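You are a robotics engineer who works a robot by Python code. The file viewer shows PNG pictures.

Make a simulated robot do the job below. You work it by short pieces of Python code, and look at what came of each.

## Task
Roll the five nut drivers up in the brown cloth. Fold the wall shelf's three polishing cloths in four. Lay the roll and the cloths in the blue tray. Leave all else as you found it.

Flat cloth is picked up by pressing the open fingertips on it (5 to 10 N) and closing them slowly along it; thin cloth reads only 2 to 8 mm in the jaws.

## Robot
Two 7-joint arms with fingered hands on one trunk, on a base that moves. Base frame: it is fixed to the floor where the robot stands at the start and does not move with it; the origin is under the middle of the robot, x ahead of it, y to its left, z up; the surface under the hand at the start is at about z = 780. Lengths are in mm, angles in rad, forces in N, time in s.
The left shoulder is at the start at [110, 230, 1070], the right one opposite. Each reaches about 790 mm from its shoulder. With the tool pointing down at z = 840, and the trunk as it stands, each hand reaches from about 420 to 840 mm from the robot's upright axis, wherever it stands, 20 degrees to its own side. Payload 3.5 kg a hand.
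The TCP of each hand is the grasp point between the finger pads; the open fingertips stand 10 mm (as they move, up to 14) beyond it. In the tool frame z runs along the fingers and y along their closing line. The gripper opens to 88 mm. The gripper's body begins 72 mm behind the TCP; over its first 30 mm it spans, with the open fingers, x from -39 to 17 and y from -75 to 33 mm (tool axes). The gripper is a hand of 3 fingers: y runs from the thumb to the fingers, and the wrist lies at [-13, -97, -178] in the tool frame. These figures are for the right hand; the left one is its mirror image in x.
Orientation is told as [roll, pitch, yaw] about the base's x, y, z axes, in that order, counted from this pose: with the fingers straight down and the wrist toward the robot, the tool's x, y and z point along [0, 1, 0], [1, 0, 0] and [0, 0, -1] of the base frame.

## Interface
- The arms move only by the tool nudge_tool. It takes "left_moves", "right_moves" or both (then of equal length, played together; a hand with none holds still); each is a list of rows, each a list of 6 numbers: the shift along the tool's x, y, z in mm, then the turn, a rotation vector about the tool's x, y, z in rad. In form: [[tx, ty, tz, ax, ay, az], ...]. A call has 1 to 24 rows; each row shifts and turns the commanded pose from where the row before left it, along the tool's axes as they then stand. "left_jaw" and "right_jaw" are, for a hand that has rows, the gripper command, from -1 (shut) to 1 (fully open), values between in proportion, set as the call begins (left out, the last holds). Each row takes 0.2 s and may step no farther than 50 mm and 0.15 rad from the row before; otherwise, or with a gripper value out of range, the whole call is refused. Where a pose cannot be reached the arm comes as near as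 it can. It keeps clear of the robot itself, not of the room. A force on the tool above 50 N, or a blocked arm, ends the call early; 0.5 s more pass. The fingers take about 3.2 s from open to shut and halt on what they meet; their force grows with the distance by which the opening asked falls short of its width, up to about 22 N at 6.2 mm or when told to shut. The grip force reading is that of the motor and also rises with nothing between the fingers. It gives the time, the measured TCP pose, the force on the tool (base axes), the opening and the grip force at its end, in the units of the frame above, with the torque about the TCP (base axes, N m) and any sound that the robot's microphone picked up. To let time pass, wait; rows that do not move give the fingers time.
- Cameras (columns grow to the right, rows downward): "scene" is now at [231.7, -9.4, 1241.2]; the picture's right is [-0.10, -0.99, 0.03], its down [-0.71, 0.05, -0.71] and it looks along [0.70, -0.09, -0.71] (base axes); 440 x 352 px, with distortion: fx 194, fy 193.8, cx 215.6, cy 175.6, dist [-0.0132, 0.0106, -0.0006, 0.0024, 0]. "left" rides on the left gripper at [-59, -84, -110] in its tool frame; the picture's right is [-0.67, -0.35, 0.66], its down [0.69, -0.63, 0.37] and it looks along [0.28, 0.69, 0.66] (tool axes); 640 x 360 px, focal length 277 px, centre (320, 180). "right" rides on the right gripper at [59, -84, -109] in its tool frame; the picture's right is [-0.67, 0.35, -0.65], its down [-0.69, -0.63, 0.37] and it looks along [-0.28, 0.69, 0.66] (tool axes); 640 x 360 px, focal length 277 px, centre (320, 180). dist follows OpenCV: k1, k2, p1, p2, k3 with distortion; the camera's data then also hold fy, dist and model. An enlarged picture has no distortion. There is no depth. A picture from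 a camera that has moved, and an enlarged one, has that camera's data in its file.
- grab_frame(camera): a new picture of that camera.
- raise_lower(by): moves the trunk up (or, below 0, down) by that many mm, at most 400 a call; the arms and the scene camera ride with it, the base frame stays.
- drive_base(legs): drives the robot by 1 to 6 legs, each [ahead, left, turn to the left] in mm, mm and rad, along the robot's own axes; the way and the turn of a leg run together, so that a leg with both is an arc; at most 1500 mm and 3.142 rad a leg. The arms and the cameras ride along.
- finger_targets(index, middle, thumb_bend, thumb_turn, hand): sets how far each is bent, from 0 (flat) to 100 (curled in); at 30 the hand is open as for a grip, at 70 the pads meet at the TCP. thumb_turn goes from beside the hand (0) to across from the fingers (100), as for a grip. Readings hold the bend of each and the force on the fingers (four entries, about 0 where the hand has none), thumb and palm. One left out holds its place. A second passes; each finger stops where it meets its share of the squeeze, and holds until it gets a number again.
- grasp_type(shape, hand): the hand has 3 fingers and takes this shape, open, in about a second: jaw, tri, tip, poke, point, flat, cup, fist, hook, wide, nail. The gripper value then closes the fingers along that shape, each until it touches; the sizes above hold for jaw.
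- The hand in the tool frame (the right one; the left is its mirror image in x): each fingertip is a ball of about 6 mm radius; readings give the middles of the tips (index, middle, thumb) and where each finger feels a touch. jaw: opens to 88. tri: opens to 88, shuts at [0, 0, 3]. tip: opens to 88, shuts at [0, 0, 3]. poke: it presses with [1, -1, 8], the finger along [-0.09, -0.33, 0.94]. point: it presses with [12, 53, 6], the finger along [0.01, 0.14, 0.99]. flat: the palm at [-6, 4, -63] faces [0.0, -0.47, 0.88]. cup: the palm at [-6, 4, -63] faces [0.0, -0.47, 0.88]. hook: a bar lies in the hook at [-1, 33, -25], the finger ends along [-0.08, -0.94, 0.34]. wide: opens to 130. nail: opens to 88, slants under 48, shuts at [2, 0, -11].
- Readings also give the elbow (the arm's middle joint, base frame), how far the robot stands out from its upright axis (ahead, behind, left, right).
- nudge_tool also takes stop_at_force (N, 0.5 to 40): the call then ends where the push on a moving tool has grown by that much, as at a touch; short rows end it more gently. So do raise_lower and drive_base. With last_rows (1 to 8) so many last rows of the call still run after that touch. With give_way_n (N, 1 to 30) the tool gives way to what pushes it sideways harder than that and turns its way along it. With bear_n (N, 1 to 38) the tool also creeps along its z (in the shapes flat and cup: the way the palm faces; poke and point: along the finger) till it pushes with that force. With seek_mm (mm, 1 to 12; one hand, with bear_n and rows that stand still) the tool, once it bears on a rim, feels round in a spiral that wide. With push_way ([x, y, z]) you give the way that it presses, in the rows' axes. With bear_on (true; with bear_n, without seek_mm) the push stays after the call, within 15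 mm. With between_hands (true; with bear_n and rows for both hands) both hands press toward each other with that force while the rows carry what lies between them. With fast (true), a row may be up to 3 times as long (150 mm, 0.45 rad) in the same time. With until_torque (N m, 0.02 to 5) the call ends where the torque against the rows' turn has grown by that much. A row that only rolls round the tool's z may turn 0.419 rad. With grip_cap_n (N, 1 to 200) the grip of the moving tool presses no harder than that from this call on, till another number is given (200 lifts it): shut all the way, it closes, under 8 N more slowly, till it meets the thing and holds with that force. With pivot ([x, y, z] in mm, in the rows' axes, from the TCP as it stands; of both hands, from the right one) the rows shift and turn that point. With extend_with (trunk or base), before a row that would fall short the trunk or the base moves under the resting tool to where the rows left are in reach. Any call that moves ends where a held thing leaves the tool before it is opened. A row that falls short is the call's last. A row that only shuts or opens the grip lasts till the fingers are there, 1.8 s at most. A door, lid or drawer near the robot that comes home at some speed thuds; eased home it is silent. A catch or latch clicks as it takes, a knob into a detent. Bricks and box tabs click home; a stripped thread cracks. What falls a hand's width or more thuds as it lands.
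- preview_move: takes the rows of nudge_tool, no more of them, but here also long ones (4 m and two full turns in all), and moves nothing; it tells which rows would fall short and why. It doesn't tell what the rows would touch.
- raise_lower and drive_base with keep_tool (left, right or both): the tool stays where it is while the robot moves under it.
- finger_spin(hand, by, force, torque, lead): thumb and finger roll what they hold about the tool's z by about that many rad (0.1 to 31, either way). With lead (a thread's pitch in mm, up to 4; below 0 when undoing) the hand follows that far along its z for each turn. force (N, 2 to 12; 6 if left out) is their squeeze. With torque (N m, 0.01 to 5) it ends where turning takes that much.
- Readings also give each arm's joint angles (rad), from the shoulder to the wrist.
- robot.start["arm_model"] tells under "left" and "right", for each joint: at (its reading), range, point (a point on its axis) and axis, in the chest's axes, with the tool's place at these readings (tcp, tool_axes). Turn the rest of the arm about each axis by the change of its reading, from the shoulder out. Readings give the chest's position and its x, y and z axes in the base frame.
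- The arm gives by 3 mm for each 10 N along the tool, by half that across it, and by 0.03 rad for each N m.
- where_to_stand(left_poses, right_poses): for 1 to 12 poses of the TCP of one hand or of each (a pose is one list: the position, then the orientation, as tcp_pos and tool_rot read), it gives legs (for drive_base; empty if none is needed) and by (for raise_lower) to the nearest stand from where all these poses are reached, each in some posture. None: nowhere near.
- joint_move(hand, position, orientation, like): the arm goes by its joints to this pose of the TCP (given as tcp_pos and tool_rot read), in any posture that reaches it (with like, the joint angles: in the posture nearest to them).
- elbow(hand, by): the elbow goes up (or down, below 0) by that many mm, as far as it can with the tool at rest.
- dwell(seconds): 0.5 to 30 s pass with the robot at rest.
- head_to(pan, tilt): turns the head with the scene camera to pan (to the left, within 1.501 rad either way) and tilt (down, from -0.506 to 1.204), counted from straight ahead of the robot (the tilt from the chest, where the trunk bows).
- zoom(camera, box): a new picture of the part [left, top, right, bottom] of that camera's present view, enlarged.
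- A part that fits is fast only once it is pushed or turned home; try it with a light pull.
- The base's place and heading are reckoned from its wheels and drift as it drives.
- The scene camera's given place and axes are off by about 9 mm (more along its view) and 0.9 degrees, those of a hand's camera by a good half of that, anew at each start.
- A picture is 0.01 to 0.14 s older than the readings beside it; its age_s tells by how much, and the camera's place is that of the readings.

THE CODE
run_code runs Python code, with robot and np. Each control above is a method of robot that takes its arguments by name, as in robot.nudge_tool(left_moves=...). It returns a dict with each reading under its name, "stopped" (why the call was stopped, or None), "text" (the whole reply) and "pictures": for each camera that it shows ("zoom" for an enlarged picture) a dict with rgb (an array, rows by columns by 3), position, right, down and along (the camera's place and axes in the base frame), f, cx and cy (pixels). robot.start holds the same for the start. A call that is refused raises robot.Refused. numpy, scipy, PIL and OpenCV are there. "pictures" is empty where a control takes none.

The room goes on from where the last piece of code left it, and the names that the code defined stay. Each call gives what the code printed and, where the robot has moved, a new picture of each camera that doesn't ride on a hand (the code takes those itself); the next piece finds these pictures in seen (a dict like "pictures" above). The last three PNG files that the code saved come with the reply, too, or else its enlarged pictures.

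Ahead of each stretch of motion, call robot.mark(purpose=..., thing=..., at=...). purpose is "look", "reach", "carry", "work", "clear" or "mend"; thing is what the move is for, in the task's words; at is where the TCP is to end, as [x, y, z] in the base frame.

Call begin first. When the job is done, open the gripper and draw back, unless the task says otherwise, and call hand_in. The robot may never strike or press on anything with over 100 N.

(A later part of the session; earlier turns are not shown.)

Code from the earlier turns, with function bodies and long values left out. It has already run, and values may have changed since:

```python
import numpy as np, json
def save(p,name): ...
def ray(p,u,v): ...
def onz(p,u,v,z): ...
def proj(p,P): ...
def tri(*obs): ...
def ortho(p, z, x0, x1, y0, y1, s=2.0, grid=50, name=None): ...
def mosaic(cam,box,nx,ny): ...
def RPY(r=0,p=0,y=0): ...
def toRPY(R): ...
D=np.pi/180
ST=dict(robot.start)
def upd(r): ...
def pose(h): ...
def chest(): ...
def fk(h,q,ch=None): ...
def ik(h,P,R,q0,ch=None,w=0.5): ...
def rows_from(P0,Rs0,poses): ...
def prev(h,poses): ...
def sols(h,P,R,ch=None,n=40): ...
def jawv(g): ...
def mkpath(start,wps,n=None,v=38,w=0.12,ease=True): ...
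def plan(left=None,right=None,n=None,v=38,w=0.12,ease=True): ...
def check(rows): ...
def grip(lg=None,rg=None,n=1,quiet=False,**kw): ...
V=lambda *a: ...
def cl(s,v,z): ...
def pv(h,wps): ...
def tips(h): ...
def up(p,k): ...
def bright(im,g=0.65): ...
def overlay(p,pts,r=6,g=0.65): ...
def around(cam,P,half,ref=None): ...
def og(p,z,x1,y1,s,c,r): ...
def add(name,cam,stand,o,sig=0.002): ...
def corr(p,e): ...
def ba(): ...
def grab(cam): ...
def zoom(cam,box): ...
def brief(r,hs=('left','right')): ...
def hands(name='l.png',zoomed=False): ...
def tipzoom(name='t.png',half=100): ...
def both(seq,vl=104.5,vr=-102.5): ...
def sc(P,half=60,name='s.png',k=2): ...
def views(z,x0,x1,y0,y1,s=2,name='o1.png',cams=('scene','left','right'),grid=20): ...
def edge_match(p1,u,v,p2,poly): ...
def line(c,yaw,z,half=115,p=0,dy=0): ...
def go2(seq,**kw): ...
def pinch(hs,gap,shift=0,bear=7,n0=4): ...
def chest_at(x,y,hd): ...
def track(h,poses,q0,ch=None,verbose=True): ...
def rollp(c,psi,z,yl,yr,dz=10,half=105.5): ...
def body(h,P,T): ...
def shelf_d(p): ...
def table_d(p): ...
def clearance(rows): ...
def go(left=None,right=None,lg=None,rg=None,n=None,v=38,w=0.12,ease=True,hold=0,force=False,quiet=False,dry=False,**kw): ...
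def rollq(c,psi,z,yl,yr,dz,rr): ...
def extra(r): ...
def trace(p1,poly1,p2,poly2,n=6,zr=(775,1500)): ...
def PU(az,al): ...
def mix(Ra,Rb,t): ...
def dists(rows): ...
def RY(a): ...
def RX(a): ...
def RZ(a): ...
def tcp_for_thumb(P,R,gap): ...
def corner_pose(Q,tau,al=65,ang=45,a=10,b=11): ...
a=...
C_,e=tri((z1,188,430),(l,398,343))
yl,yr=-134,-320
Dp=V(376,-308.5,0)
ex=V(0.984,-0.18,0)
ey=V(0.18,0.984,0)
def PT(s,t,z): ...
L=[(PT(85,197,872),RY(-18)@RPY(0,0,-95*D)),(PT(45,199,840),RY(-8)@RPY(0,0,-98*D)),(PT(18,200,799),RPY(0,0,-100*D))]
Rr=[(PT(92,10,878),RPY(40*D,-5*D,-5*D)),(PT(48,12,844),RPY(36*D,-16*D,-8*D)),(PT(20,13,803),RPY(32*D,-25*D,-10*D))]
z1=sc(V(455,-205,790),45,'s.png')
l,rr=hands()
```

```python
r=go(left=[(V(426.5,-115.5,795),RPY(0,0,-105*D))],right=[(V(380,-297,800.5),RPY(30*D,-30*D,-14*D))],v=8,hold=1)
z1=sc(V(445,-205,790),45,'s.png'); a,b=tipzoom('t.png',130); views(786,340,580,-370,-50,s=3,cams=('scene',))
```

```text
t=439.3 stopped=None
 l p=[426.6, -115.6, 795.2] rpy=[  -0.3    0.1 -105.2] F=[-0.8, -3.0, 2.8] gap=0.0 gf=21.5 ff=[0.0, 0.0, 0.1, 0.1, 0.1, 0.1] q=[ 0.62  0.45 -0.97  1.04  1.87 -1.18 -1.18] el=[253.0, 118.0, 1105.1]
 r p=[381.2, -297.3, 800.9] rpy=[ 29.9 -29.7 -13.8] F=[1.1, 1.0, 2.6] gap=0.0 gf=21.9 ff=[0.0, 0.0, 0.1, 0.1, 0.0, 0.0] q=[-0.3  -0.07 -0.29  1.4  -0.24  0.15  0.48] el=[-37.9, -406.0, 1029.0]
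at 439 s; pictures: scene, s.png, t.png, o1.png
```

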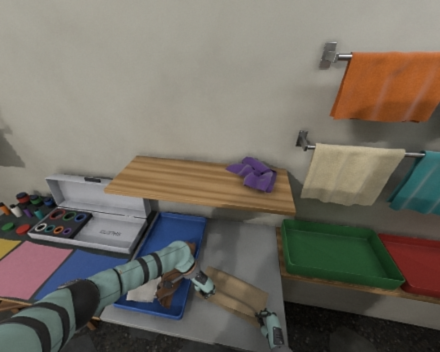

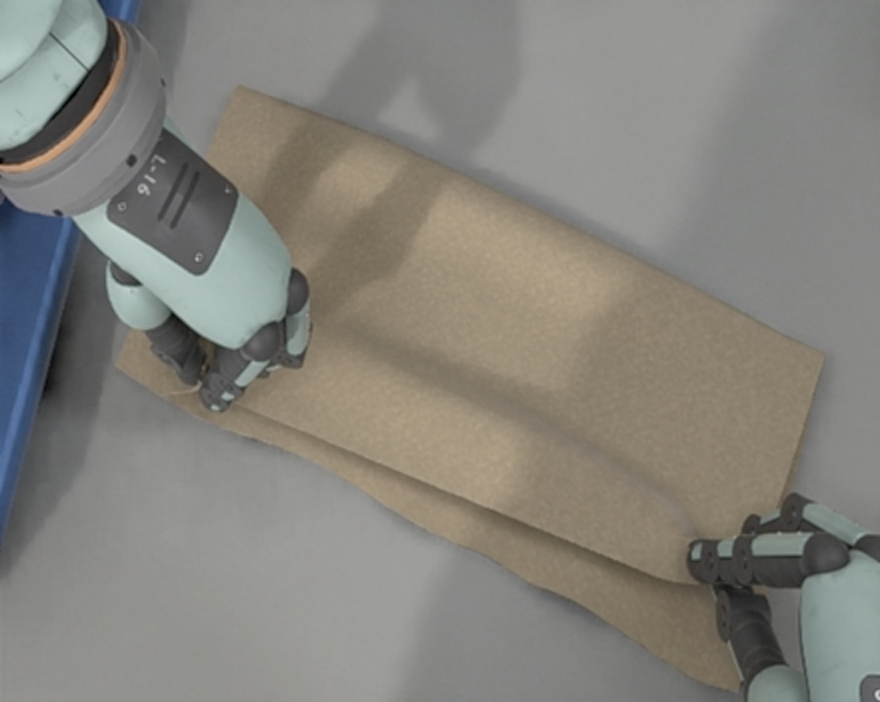

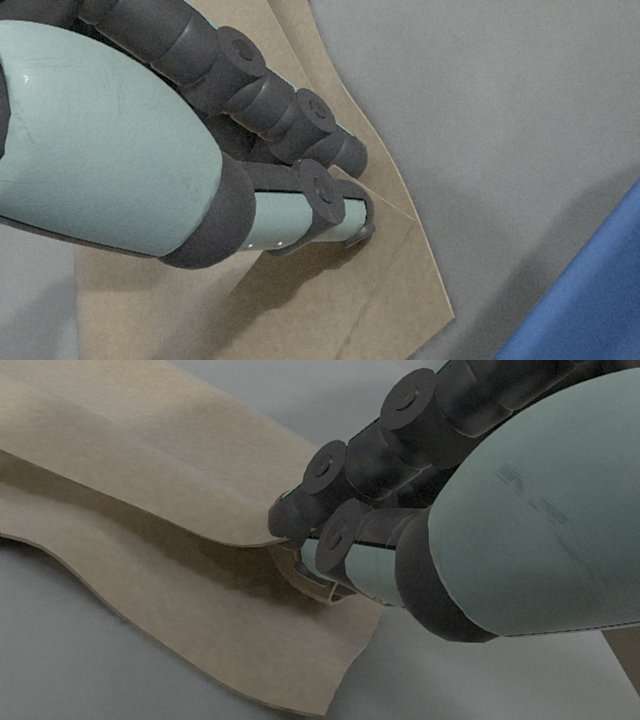

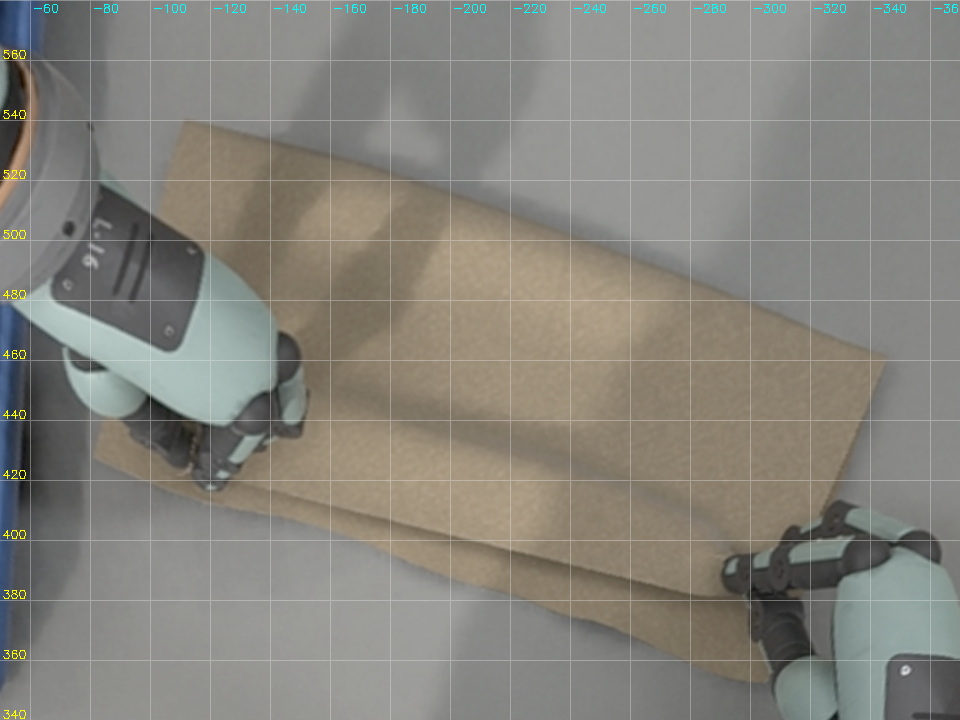

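```python
robot.mark(purpose="clear",thing="tan polishing cloth",at=[404,-200,798])
pl,Rl=pose('left'); pr,Rr_=pose('right')
r=go(left=[(pl-11*Rl[:,1]+V(0,0,-1),Rl)],right=[(pr+V(-6,0,3),RPY(26*D,-26*D,-14*D))],lg=26,rg=24,n=5,ease=False,hold=3)
z1=sc(V(445,-205,790),45,'s.png'); a,b=tipzoom('t.png',130); print(tips('right'))
```

```text
>> left_mean force: [-0.79, -0.91, 1.35]
right_mean force: [-1.94, -1.91, 2.12]
t=442.2 stopped=None
 l p=[430.3, -104.5, 793.7] rpy=[  -0.3    0.2 -105.2] F=[-1.1, -0.8, 1.2] gap=27.1 gf=0.1 ff=[0.0, 0.0, 0.0, 0.0, 0.0, 0.0] q=[ 0.62  0.46 -0.96  1.02  1.89 -1.19 -1.2 ] el=[252.0, 120.0, 1107.0]
 r p=[374.4, -298.5, 804.3] rpy=[ 25.8 -26.5 -13.7] F=[-1.9, -1.9, 2.2] gap=25.8 gf=0.1 ff=[0.0, 0.0, 0.0, 0.0, 0.0, 0.1] q=[-0.18  0.22 -0.68  1.5   1.65  0.47 -1.24] el=[-16.0, -487.0, 1028.0]
[[ 391.83 -296.68  812.  ]
 [ 391.13 -309.76  806.25]
 [ 358.89 -294.24  794.42]]
at 442 s; pictures: scene, s.png, t.png
```

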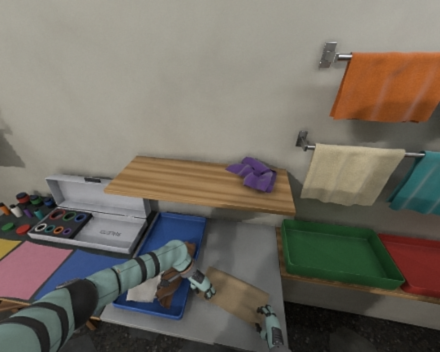

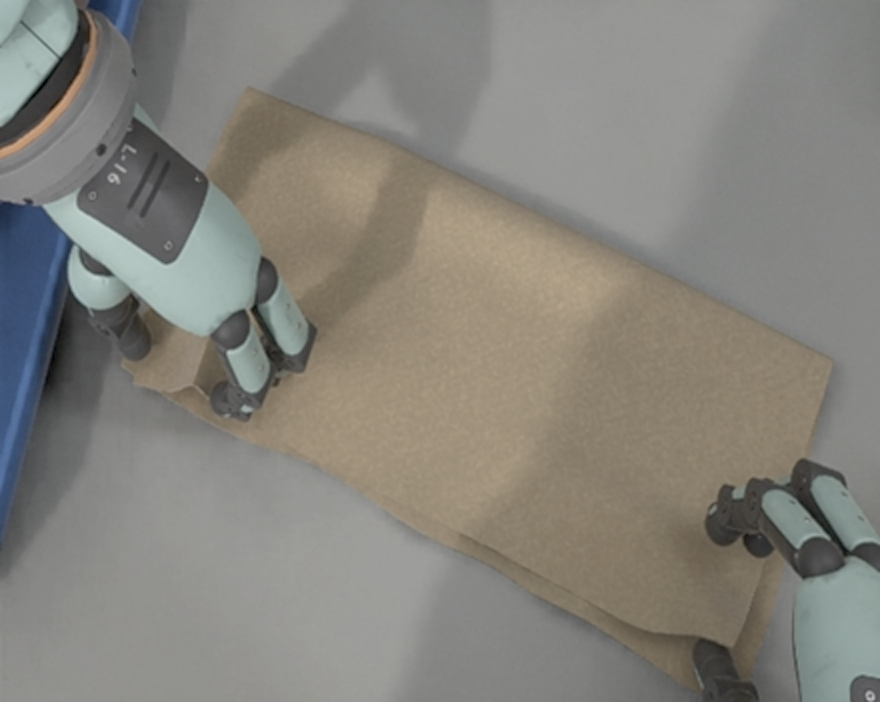

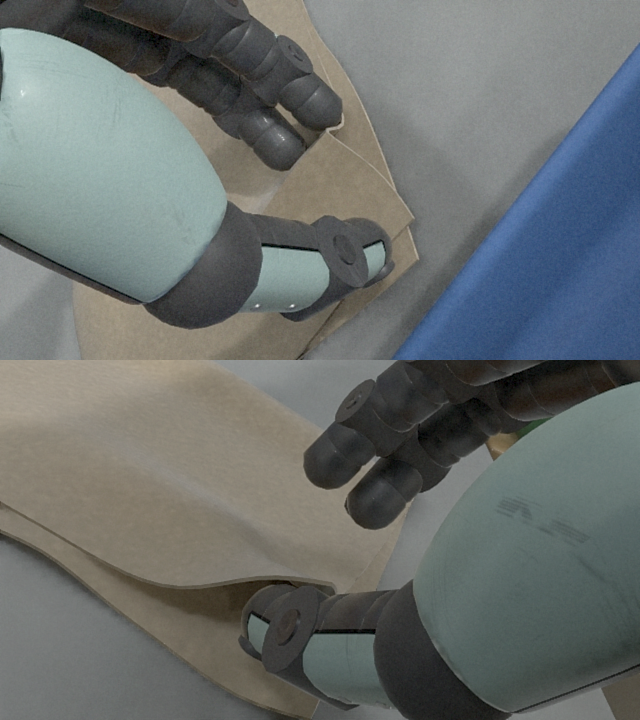

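```python
robot.mark(purpose="clear",thing="tan polishing cloth",at=[440,-190,835])
L=[(V(430,-112,818),RPY(0,0,-106*D)),(V(434,-165,835),RPY(0,0,-108*D)),(V(436,-205,828),RPY(0,0,-108*D))]
Rr=[(V(358,-300,808),RPY(24*D,-22*D,-10*D)),(V(345,-340,850),RPY(18*D,-12*D,10*D)),(V(370,-430,940),RPY(10*D,-5*D,30*D))]
r=go(left=L,right=Rr,lg=50,v=26)
r=upd(robot.grasp_type(shape='tip',hand='left')); print(brief(r,('left',)),ST['left_fingertips'])
z1=sc(V(445,-205,790),45,'s.png'); l,rr=hands(); views(786,330,570,-370,-50,s=3,cams=('scene',))
```

```text
t=445.4 stopped=None
 l p=[435.8, -205.1, 828.3] rpy=[   0.2    0.2 -107.8] F=[-0.3, 0.4, 0.4] gap=48.3 gf=0.1 ff=[0.0, 0.1, 0.0, 0.0, 0.1, 0.0] q=[ 0.74  0.3  -1.02  1.    1.81 -1.18 -1.03] el=[278.0, 63.0, 1117.0]
 r p=[370.3, -429.9, 939.9] rpy=[10.2 -5.1 29.7] F=[-0.7, -2.1, -1.8] gap=25.6 gf=0.0 ff=[0.0, 0.0, 0.1, 0.0, 0.1, 0.0] q=[ 1.11  1.27 -1.91  2.08  2.85  0.39 -1.43] el=[198.0, -699.0, 1312.0]
t=446.3 stopped=None
 l p=[435.7, -204.9, 828.7] rpy=[   0.2    0.2 -107.8] F=[-0.3, 0.4, 0.5] gap=79.5 gf=0.1 ff=[0.1, 0.0, 0.1, 0.0, 0.1, 0.1] q=[ 0.74  0.3  -1.02  1.    1.81 -1.18 -1.03] el=[278.0, 64.0, 1117.0] [[0.4, 45.4, 2.4], [8.2, -2.8, -34.6], [0.6, -49.8, 0.9]]
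at 448 s; pictures: scene, s.png, l.png, o1.png
```

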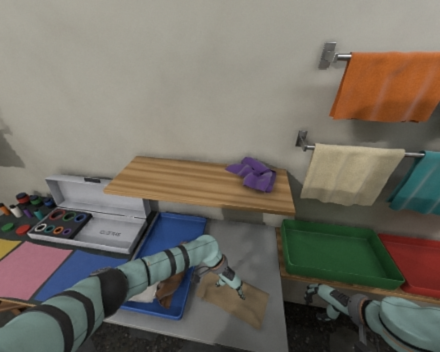

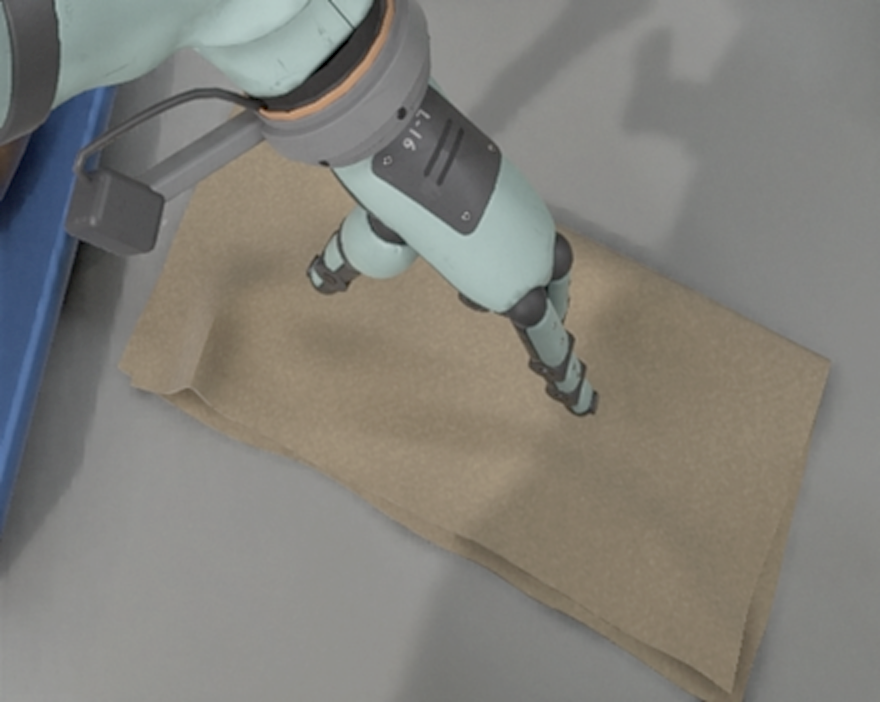

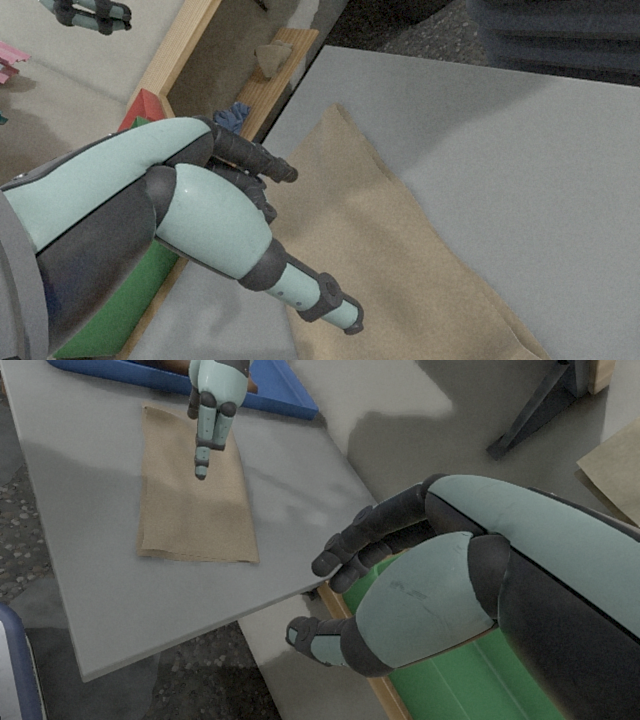

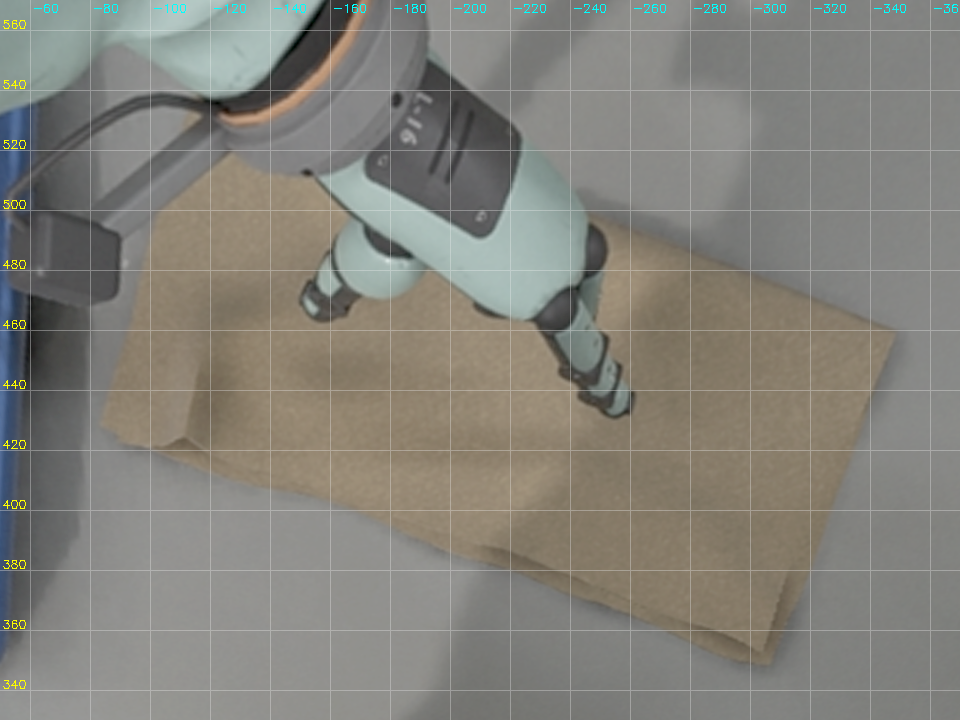

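```python
robot.mark(purpose="reach",thing="tan polishing cloth, middle of the strip",at=[435,-211,793])
RL=RPY(0,0,-109.5*D)
r=go(left=[(V(434.7,-211,810),RL),(V(434.5,-211,794),RL)],lg=44,n=7,hold=1); t_=tips('left'); print(t_, (t_[0]+t_[2])/2, ST['left_fingertips'])
```

```text
t=449.5 stopped=None
 l p=[434.0, -211.5, 794.1] rpy=[   0.    -0.1 -109.7] F=[-1.1, -0.5, 1.4] gap=43.0 gf=0.1 ff=[0.0, 0.0, 0.1, 0.0, 0.0, 0.0] q=[ 0.74  0.17 -0.99  0.75  1.84 -1.18 -1.23] el=[274.0, 27.0, 1111.0]
[[ 424.27 -237.76  790.86]
 [ 441.83 -210.4   833.69]
 [ 444.26 -184.37  791.84]] [ 434.26 -211.07  791.35] [[-0.3, 28.0, 3.3], [7.0, -3.6, -39.6], [0.5, -29.0, 2.2]]
at 450 s; pictures: scene
```

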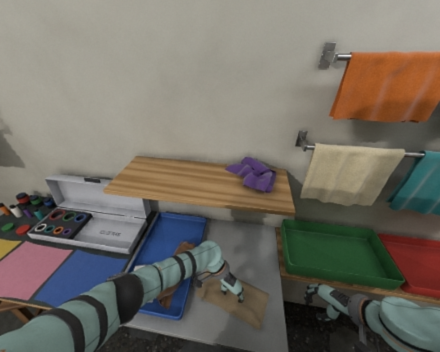

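```python
r=pinch(('left',),43,bear=9,n0=3); print(ST['left_fingertips'])
z1=sc(V(440,-210,790),45,'s.png'); zr=up(zoom('right',[80,20,330,230]),1.5); zl=up(around('left',pose('left')[0],160),1.5); save(bright(np.vstack([zl['rgb'],zr['rgb']])),'l.png')
```

```text
pressed [([434.5, -211.4, 790.5], [-0.7, 0.7, 6.4], 43.2)]
left_mean force: [-2.18, 0.44, 8.51]
right_mean force: [-0.37, -1.31, -1.04]
t=455.2 stopped=None
 l p=[435.0, -211.6, 790.5] rpy=[   0.1   -0.1 -109.7] F=[-2.3, 0.3, 8.3] gap=0.0 gf=21.6 ff=[0.1, 0.0, 0.0, 0.0, 0.1, 0.0] q=[ 0.75  0.15 -0.98  0.71  1.84 -1.18 -1.26] el=[274.0, 21.0, 1112.0]
[[-1.8, 2.0, 2.8], [7.9, -1.7, -49.2], [0.5, -8.7, 2.0]]
at 455 s; pictures: scene, s.png, l.png
```

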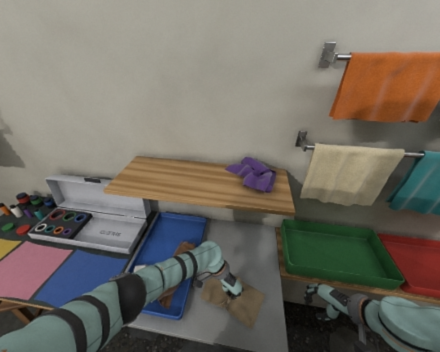

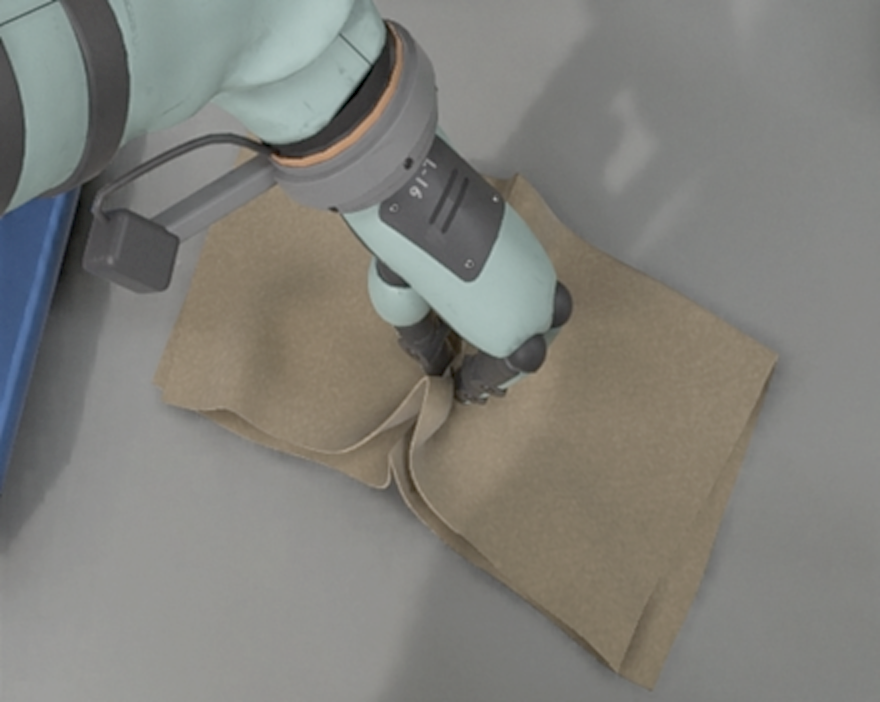

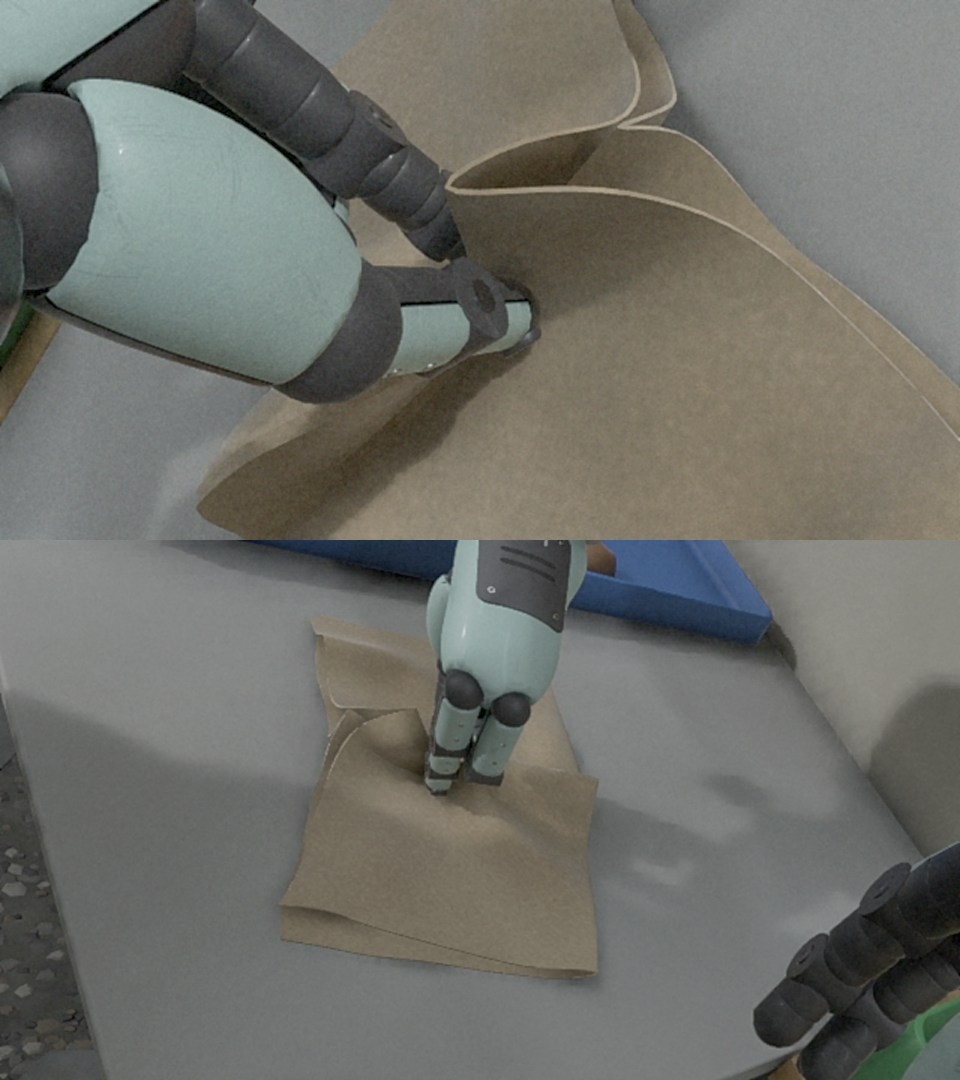

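```python
robot.mark(purpose="work",thing="tan polishing cloth, second fold",at=[435,-205,930])
r=go(left=[(V(435,-211,850),RL),(V(435,-205,930),RL)],v=20,hold=1)
z1=sc(V(440,-210,860),45,'s.png'); zr=up(zoom('right',[40,0,340,200]),1.5); zl=up(zoom('left',[200,100,560,330]),1.5); save(bright(np.vstack([zl['rgb'],zr['rgb']])),'l.png')
```

```text
t=457.3 stopped=None
 l p=[435.1, -204.6, 926.9] rpy=[  -0.3    0.  -109.6] F=[-1.3, -0.7, -0.4] gap=0.0 gf=22.0 ff=[0.0, 0.0, 0.0, 0.1, 0.0, 0.0] q=[ 0.82  0.46 -1.    1.36  1.87 -1.34 -0.72] el=[299.0, 104.0, 1150.0]
at 458 s; pictures: scene, s.png, l.png
```

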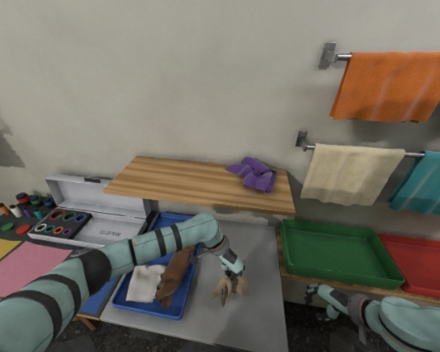

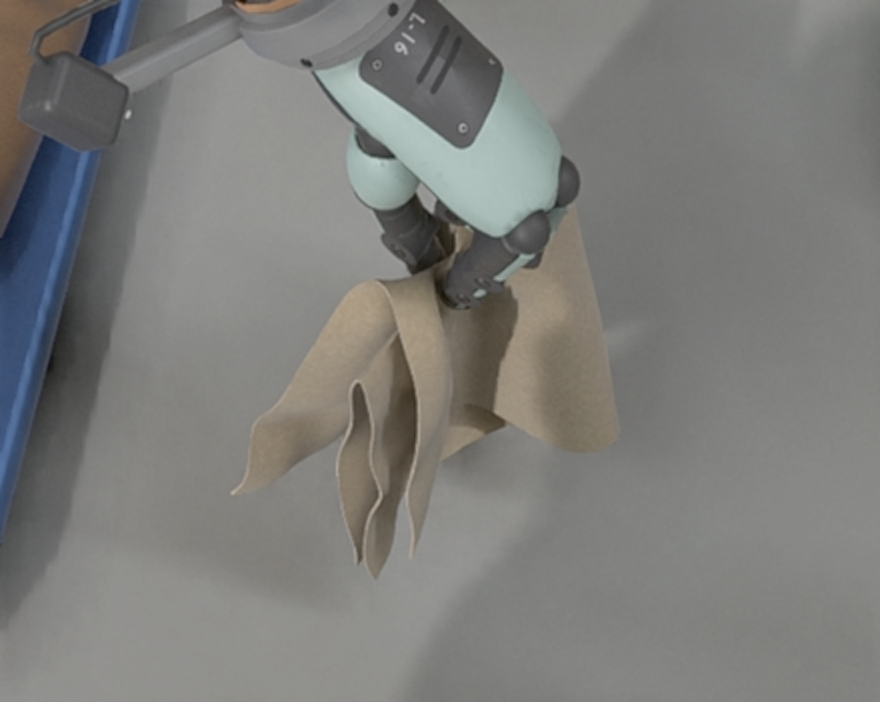

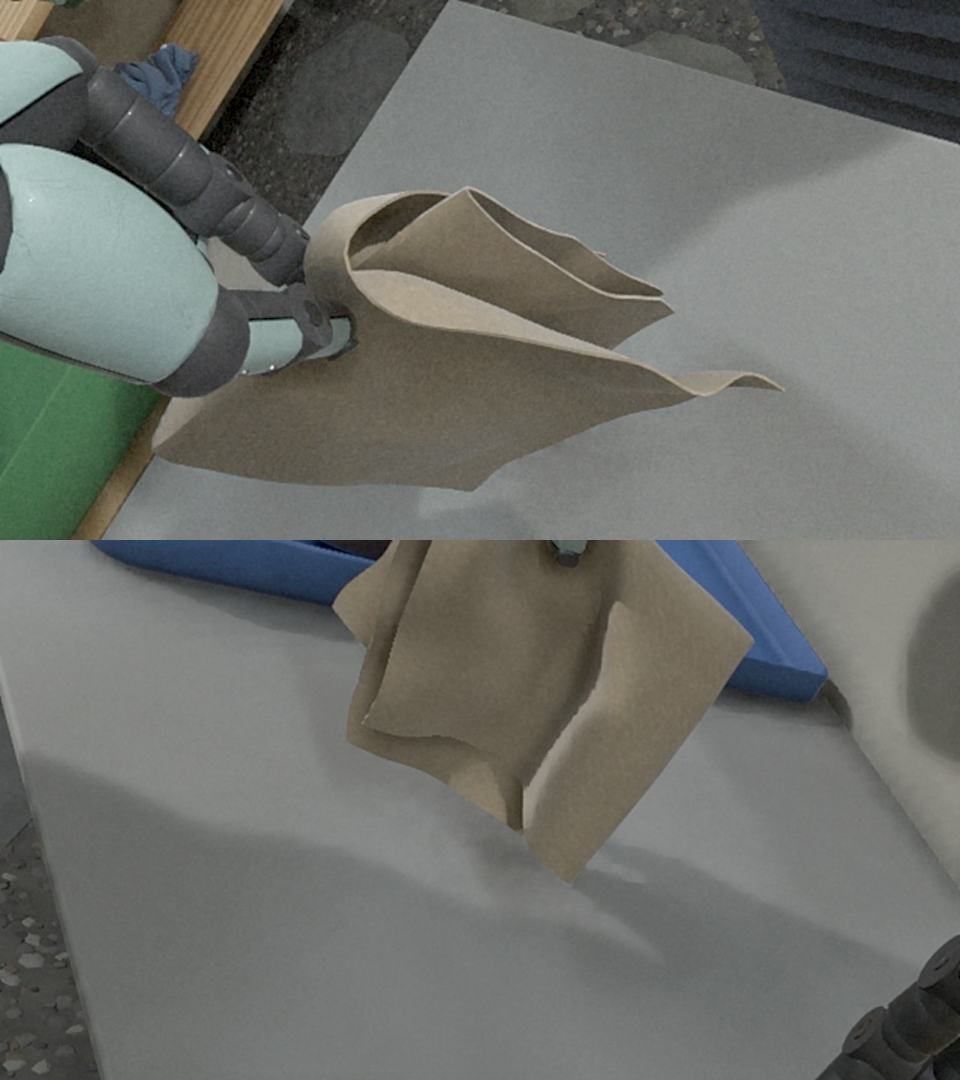

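```python
zp_hi=sc(V(715,-270,1140),34,'s0.png')
robot.mark(purpose="carry",thing="tan polishing cloth",at=[735,125,803])
r=upd(robot.raise_lower(by=-190,keep_tool='both')); print(extra(r)); print(brief(r)); print({k:v for k,v in r.items() if 'chest' in k or 'trunk' in k})
```

```text
right hand out of reach, approached as far as the arm can: row 1
t=461.7 stopped=None
 l p=[434.3, -204.3, 927.9] rpy=[  -0.3    0.  -109.6] F=[-1.2, -0.3, 0.4] gap=0.0 gf=22.0 ff=[0.0, 0.0, 0.0, 0.0, 0.0, 0.1] q=[ 1.02  0.64 -0.97  1.7   2.   -1.43 -0.39] el=[343.0, 137.0, 1090.0]
 r p=[370.7, -429.6, 940.4] rpy=[10.2 -5.2 29.7] F=[0.7, -1.3, 0.5] gap=25.6 gf=0.0 ff=[0.0, 0.0, 0.0, 0.1, 0.1, 0.0] q=[ 1.89  1.43 -2.48  2.38  2.84  0.4  -1.2 ] el=[205.0, -689.0, 1323.0]
{'trunk travel left (down, up)': [-285.0, 169.0], 'chest position': [21.5, -201.4, 1211.2], 'chest axes': [[0.9956, -0.0516, -0.0784], [0.0518, 0.9987, 0.0008], [0.0782, -0.0049, 0.9969]]}
at 462 s; pictures: scene, s0.png
```

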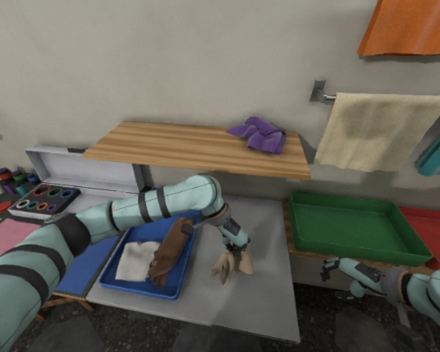

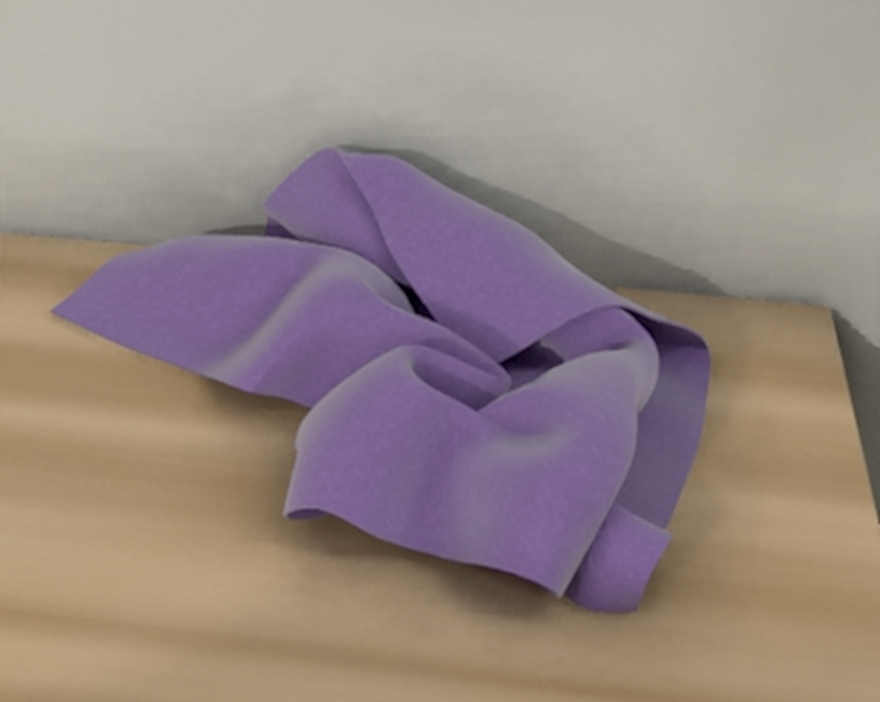

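```python
views(809,480,820,-100,240,s=2,cams=('scene',),name='o1.png'); views(786,480,820,-100,240,s=2,cams=('scene',),name='o2.png')
L1=[(V(430,-70,960),RPY(0,0,-75*D)),(V(480,80,955),RPY(0,-5*D,-28*D)),(V(560,118,915),RPY(0,-8*D,-3*D))]
L2=[(V(645,115,850),RPY(0,-4*D,-3*D)),(V(735,112,803),RPY(0,8*D,-3*D))]
ok=go(left=L1+L2,dry=True)
zp_lo=sc(V(715,-270,1140),36,'s0.png')
```

```text
PREVIEW: left hand would fall short: row 23, 24 (row 23: the arm is stretched; short by 13.0 mm and 0.035 rad; the last pose is in reach with the trunk moved by -150.0 mm; with extend_with the robot looks for a place from which the rows are in reach)
left fingertips at the last pose, as now bent (base frame): [[736.0, 110.0, 798.0], [740.0, 119.0, 850.0], [726.0, 113.0, 801.0]] clearance (shelf,table,wall) {'left': (29, 66, 26)} rows 24
at 462 s; pictures: scene, o1.png, o2.png, s0.png
```

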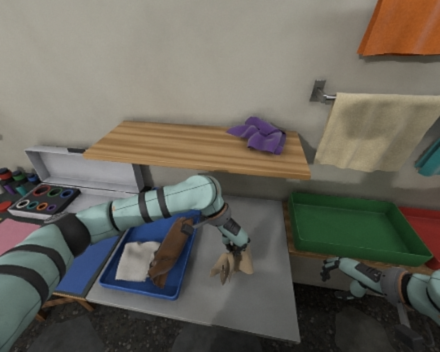

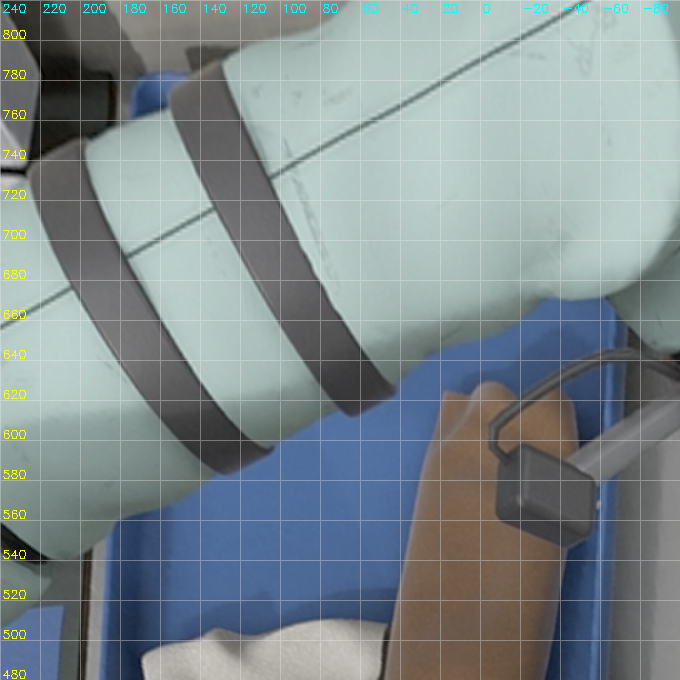

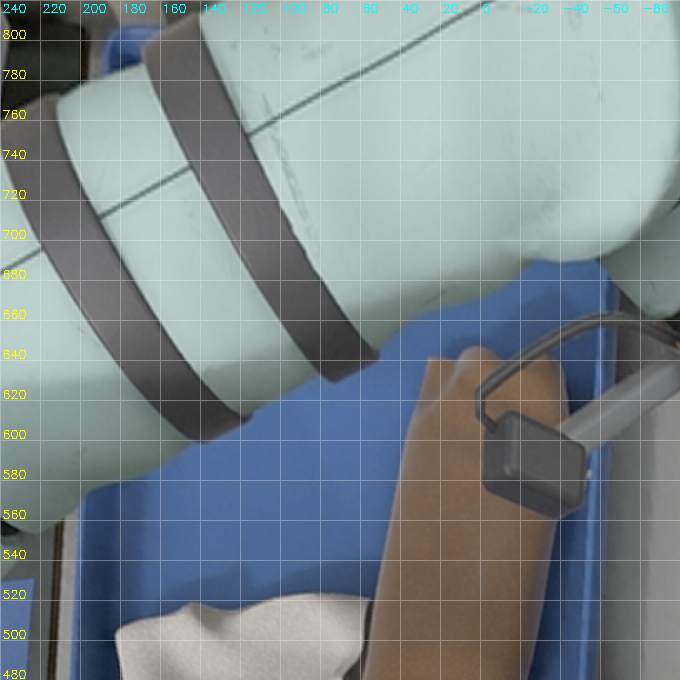

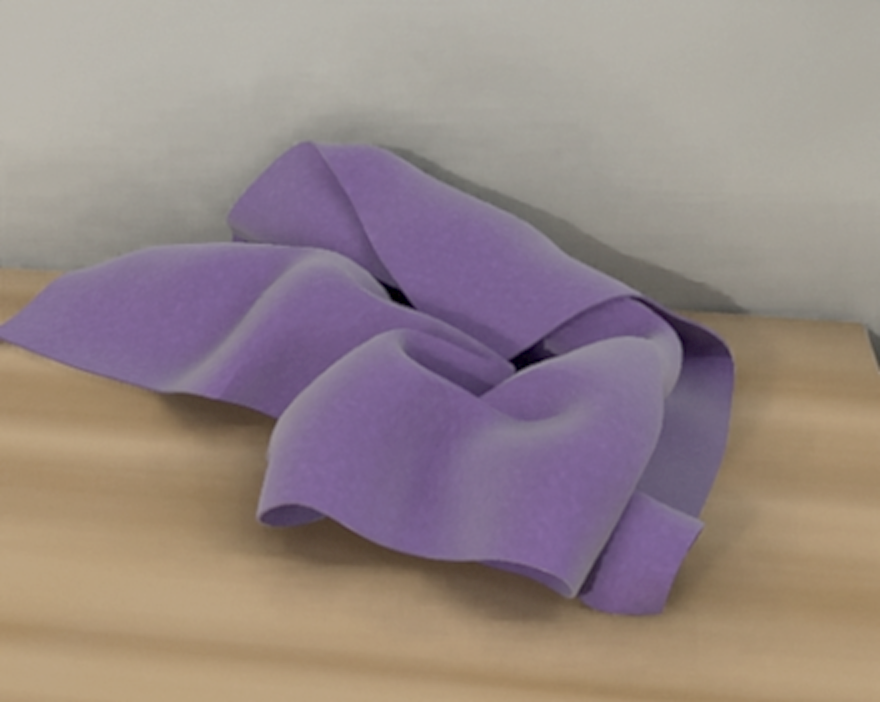

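```python
L1=[(V(430,-80,960),RPY(0,0,-75*D)),(V(480,65,955),RPY(0,-5*D,-28*D)),(V(558,104,917),RPY(0,-8*D,-3*D))]
for x,p_ in ((735,6),(733,3),(730,0),(725,0)):
    L2=[(V(645,101,850),RPY(0,-5*D,-3*D)),(V(x,98,802),RPY(0,p_*D,-3*D))]
    ok=go(left=L1+L2,dry=True)
    if ok: print('use',x,p_); break
if ok:
    robot.mark(purpose="carry",thing="tan polishing cloth",at=[x,98,802])
    r=go(left=L1,v=36,quiet=True)
    r=go(left=L2,v=18,hold=1)
    z1=sc(V(640,100,800),45,'s.png'); l,rr=hands()
```

```text
PREVIEW: left hand would fall short: row 23, 24 (row 23: the arm is stretched; short by 7.0 mm and 0.017 rad; the last pose is in reach with the trunk moved by -150.0 mm; with extend_with the robot looks for a place from which the rows are in reach)
left fingertips at the last pose, as now bent (base frame): [[737.0, 96.0, 797.0], [739.0, 105.0, 849.0], [726.0, 99.0, 799.0]] clearance (shelf,table,wall) {'left': (31, 66, 27)} rows 24
PREVIEW: left hand would fall short: row 24 (row 24: the arm is stretched; short by 13.0 mm and 0.017 rad; the last pose is in reach with the trunk moved by -100.0 mm; with extend_with the robot looks for a place from which the rows are in reach)
left fingertips at the last pose, as now bent (base frame): [[735.0, 96.0, 797.0], [734.0, 105.0, 849.0], [724.0, 100.0, 799.0]] clearance (shelf,table,wall) {'left': (31, 67, 33)} rows 24
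PREVIEW: left hand would fall short: row 24 (row 24: the arm is stretched; short by 8.0 mm and 0.0 rad; the last pose is in reach with the trunk moved by -100.0 mm; with extend_with the robot looks for a place from which the rows are in reach)
left fingertips at the last pose, as now bent (base frame): [[732.0, 96.0, 798.0], [729.0, 105.0, 850.0], [721.0, 99.0, 799.0]] clearance (shelf,table,wall) {'left': (31, 67, 39)} rows 24
PREVIEW: left hand would fall short: row 23 (row 23: the arm is stretched; short by 4.0 mm and 0.0 rad; the last pose is in reach with the trunk moved by -100.0 mm; with extend_with the robot looks for a place from which the rows are in reach)
left fingertips at the last pose, as now bent (base frame): [[727.0, 96.0, 797.0], [724.0, 105.0, 849.0], [716.0, 99.0, 798.0]] clearance (shelf,table,wall) {'left': (31, 67, 44)} rows 23
at 462 s; pictures: scene
```

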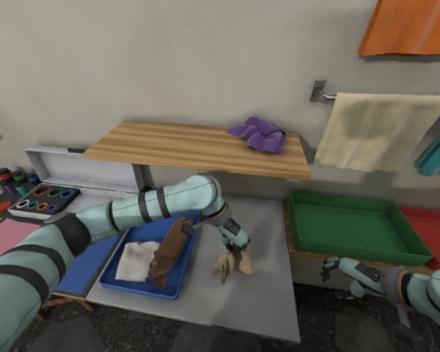

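```python
Pg=V(390,-420,1150); Rg=RPY(10*D,-10*D,25*D)
q0=np.array(ST['right_joint angles']); qg,e=ik('right',Pg,Rg,np.array([0.8,0.9,-0.7,2.1,1.4,-1.2,0.8])); print(qg.round(2),e)
for t in np.linspace(0,1,9):
    q=q0+(qg-q0)*t; o=fk('right',q); print(round(t,2),o[0].round(0),'wrist',o[2][5].round(0),'z',o[1][:,2].round(2))
```

```text
[ 0.7   1.58 -0.22  2.42  1.85 -1.17  1.03] 0.0023378163017146484
0.0 [ 368. -430.  942.] wrist [ 292. -524. 1105.] z [-0.01  0.2  -0.98]
0.12 [ 365. -365.  981.] wrist [ 306. -502. 1118.] z [-0.06  0.41 -0.91]
0.25 [ 354. -325. 1020.] wrist [ 317. -487. 1137.] z [-0.15  0.53 -0.84]
0.38 [ 340. -308. 1053.] wrist [ 325. -479. 1160.] z [-0.23  0.56 -0.8 ]
0.5 [ 332. -307. 1076.] wrist [ 329. -478. 1187.] z [-0.27  0.53 -0.81]
0.62 [ 333. -320. 1092.] wrist [ 328. -482. 1215.] z [-0.26  0.47 -0.85]
0.75 [ 345. -344. 1105.] wrist [ 322. -490. 1245.] z [-0.19  0.39 -0.9 ]
0.88 [ 366. -378. 1123.] wrist [ 311. -501. 1274.] z [-0.07  0.31 -0.95]
1.0 [ 390. -420. 1150.] wrist [ 295. -512. 1303.] z [ 0.08  0.23 -0.97]
at 462 s; pictures: none, as the robot has not moved
```

```python
robot.mark(purpose="reach",thing="purple polishing cloth",at=[400,-420,1160])
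r=upd(robot.joint_move(hand='right',position=[400,-420,1160],orientation=[10*D,-10*D,25*D],like=[0.7,1.3,-0.4,2.3,1.7,-1.2,1.0])); print(extra(r)); print(brief(r,('right',)))
robot.mark(purpose="carry",thing="tan polishing cloth",at=[735,100,803])
r=upd(robot.raise_lower(by=-90,keep_tool='both')); print(extra(r)); print(brief(r)); print({k:v for k,v in r.items() if 'chest' in k or 'trunk' in k})
L1=[(V(430,-80,960),RPY(0,0,-75*D)),(V(480,65,955),RPY(0,-5*D,-28*D)),(V(558,108,917),RPY(0,-8*D,-3*D))]
L2=[(V(645,105,850),RPY(0,-4*D,-3*D)),(V(735,102,803),RPY(0,8*D,-3*D))]
ok=go(left=L1+L2,dry=True)
```

```text
t=464.9 stopped=None
 r p=[400.2, -420.0, 1160.1] rpy=[ 9.9 -9.8 25.2] F=[1.4, -1.8, 0.2] gap=25.6 gf=0.1 ff=[0.1, 0.1, 0.0, 0.0, 0.0, 0.0] q=[ 0.73  1.49 -0.17  2.38  1.91 -1.32  1.06] el=[145.0, -732.0, 1221.0]

t=467.0 stopped=None
 l p=[434.3, -204.3, 927.6] rpy=[  -0.3    0.  -109.6] F=[-1.2, -1.9, 2.1] gap=0.0 gf=22.2 ff=[0.1, 0.1, 0.0, 0.0, 0.0, 0.0] q=[ 1.26  0.78 -0.91  1.91  2.14 -1.49 -0.14] el=[388.0, 150.0, 1047.0]
 r p=[399.4, -419.8, 1160.4] rpy=[ 9.9 -9.9 25.3] F=[0.8, -1.6, -0.4] gap=25.6 gf=0.1 ff=[0.0, 0.0, 0.1, 0.1, 0.1, 0.0] q=[ 1.07  1.65 -0.1   2.3   2.27 -1.46  1.11] el=[166.0, -728.0, 1186.0]
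{'trunk travel left (down, up)': [-195.0, 259.0], 'chest position': [50.8, -202.8, 1120.0], 'chest axes': [[0.9832, -0.0509, -0.1756], [0.0518, 0.9987, 0.0008], [0.1753, -0.0099, 0.9845]]}
PREVIEW: every row is in reach clearance (shelf,table,wall) {'left': (31, 66, 25)} rows 24
at 467 s; pictures: scene
```

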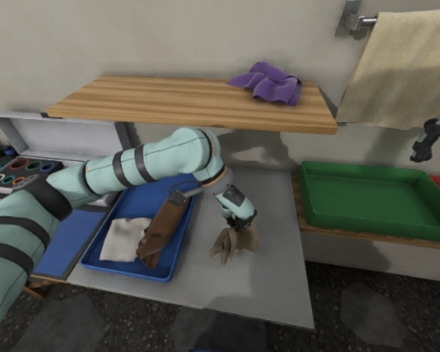

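```python
r=go(left=L1,v=36,quiet=True)
r=go(left=L2,v=18,hold=1)
z1=sc(V(660,100,800),45,'s.png'); l,rr=hands()
```

```text
t=476.6 stopped=None
 l p=[735.0, 102.5, 803.5] rpy=[ 0.   7.7 -3. ] F=[-1.2, -1.5, 0.7] gap=0.0 gf=22.4 ff=[0.0, 0.0, 0.1, 0.0, 0.0, 0.0] q=[ 1.18  0.78 -0.82  0.81  1.41 -1.14  0.53] el=[378.0, 160.0, 1032.0]
at 477 s; pictures: scene, s.png, l.png
```

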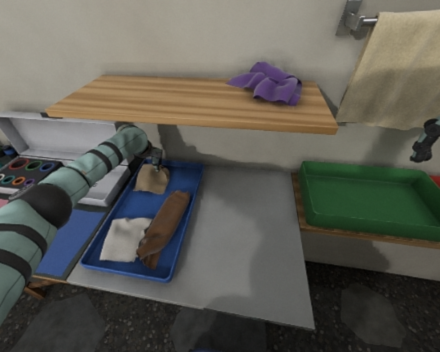

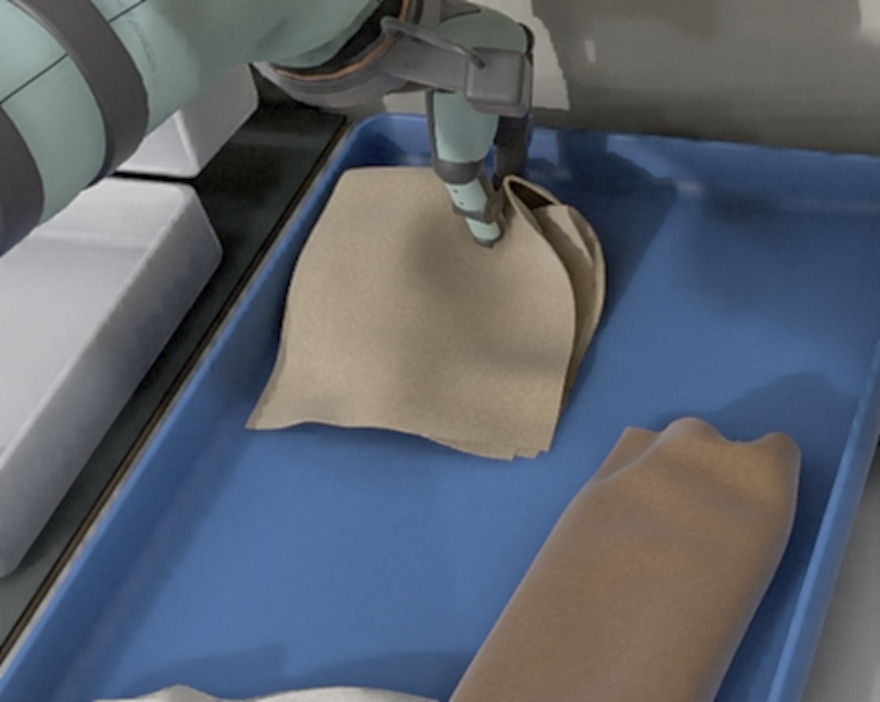

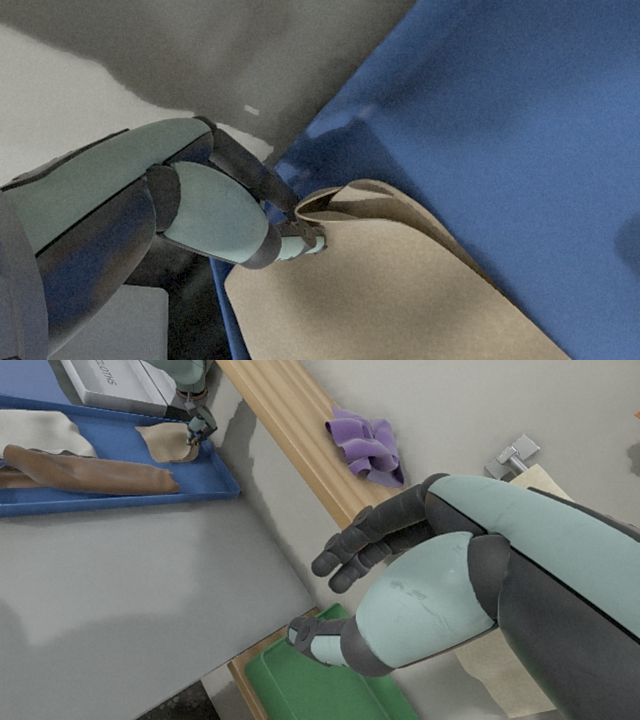

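```python
robot.mark(purpose="clear",thing="tan polishing cloth",at=[731,102,806])
pl,Rl=pose('left')
r=go(left=[(pl+V(-3,0,2),Rl)],lg=22,n=3,ease=False,hold=3); print(tips('left'))
z1=sc(V(700,100,800),30,'s.png'); zl=up(zoom('left',[200,130,520,330]),1.5); save(bright(zl['rgb']),'l.png')
```

```text
>> left_mean force: [-0.43, -0.47, 0.19]
right_mean force: [1.04, -1.27, -0.59]
t=477.9 stopped=None
 l p=[732.1, 102.1, 805.2] rpy=[ 0.   7.6 -3. ] F=[-0.3, -0.4, 0.0] gap=24.8 gf=0.0 ff=[0.0, 0.0, 0.0, 0.1, 0.0, 0.0] q=[ 1.18  0.8  -0.83  0.85  1.4  -1.16  0.56] el=[375.0, 165.0, 1031.0]
[[748.37 101.35 799.49]
 [734.73 108.97 844.75]
 [713.57 102.26 805.56]]
at 478 s; pictures: scene, s.png, l.png
```

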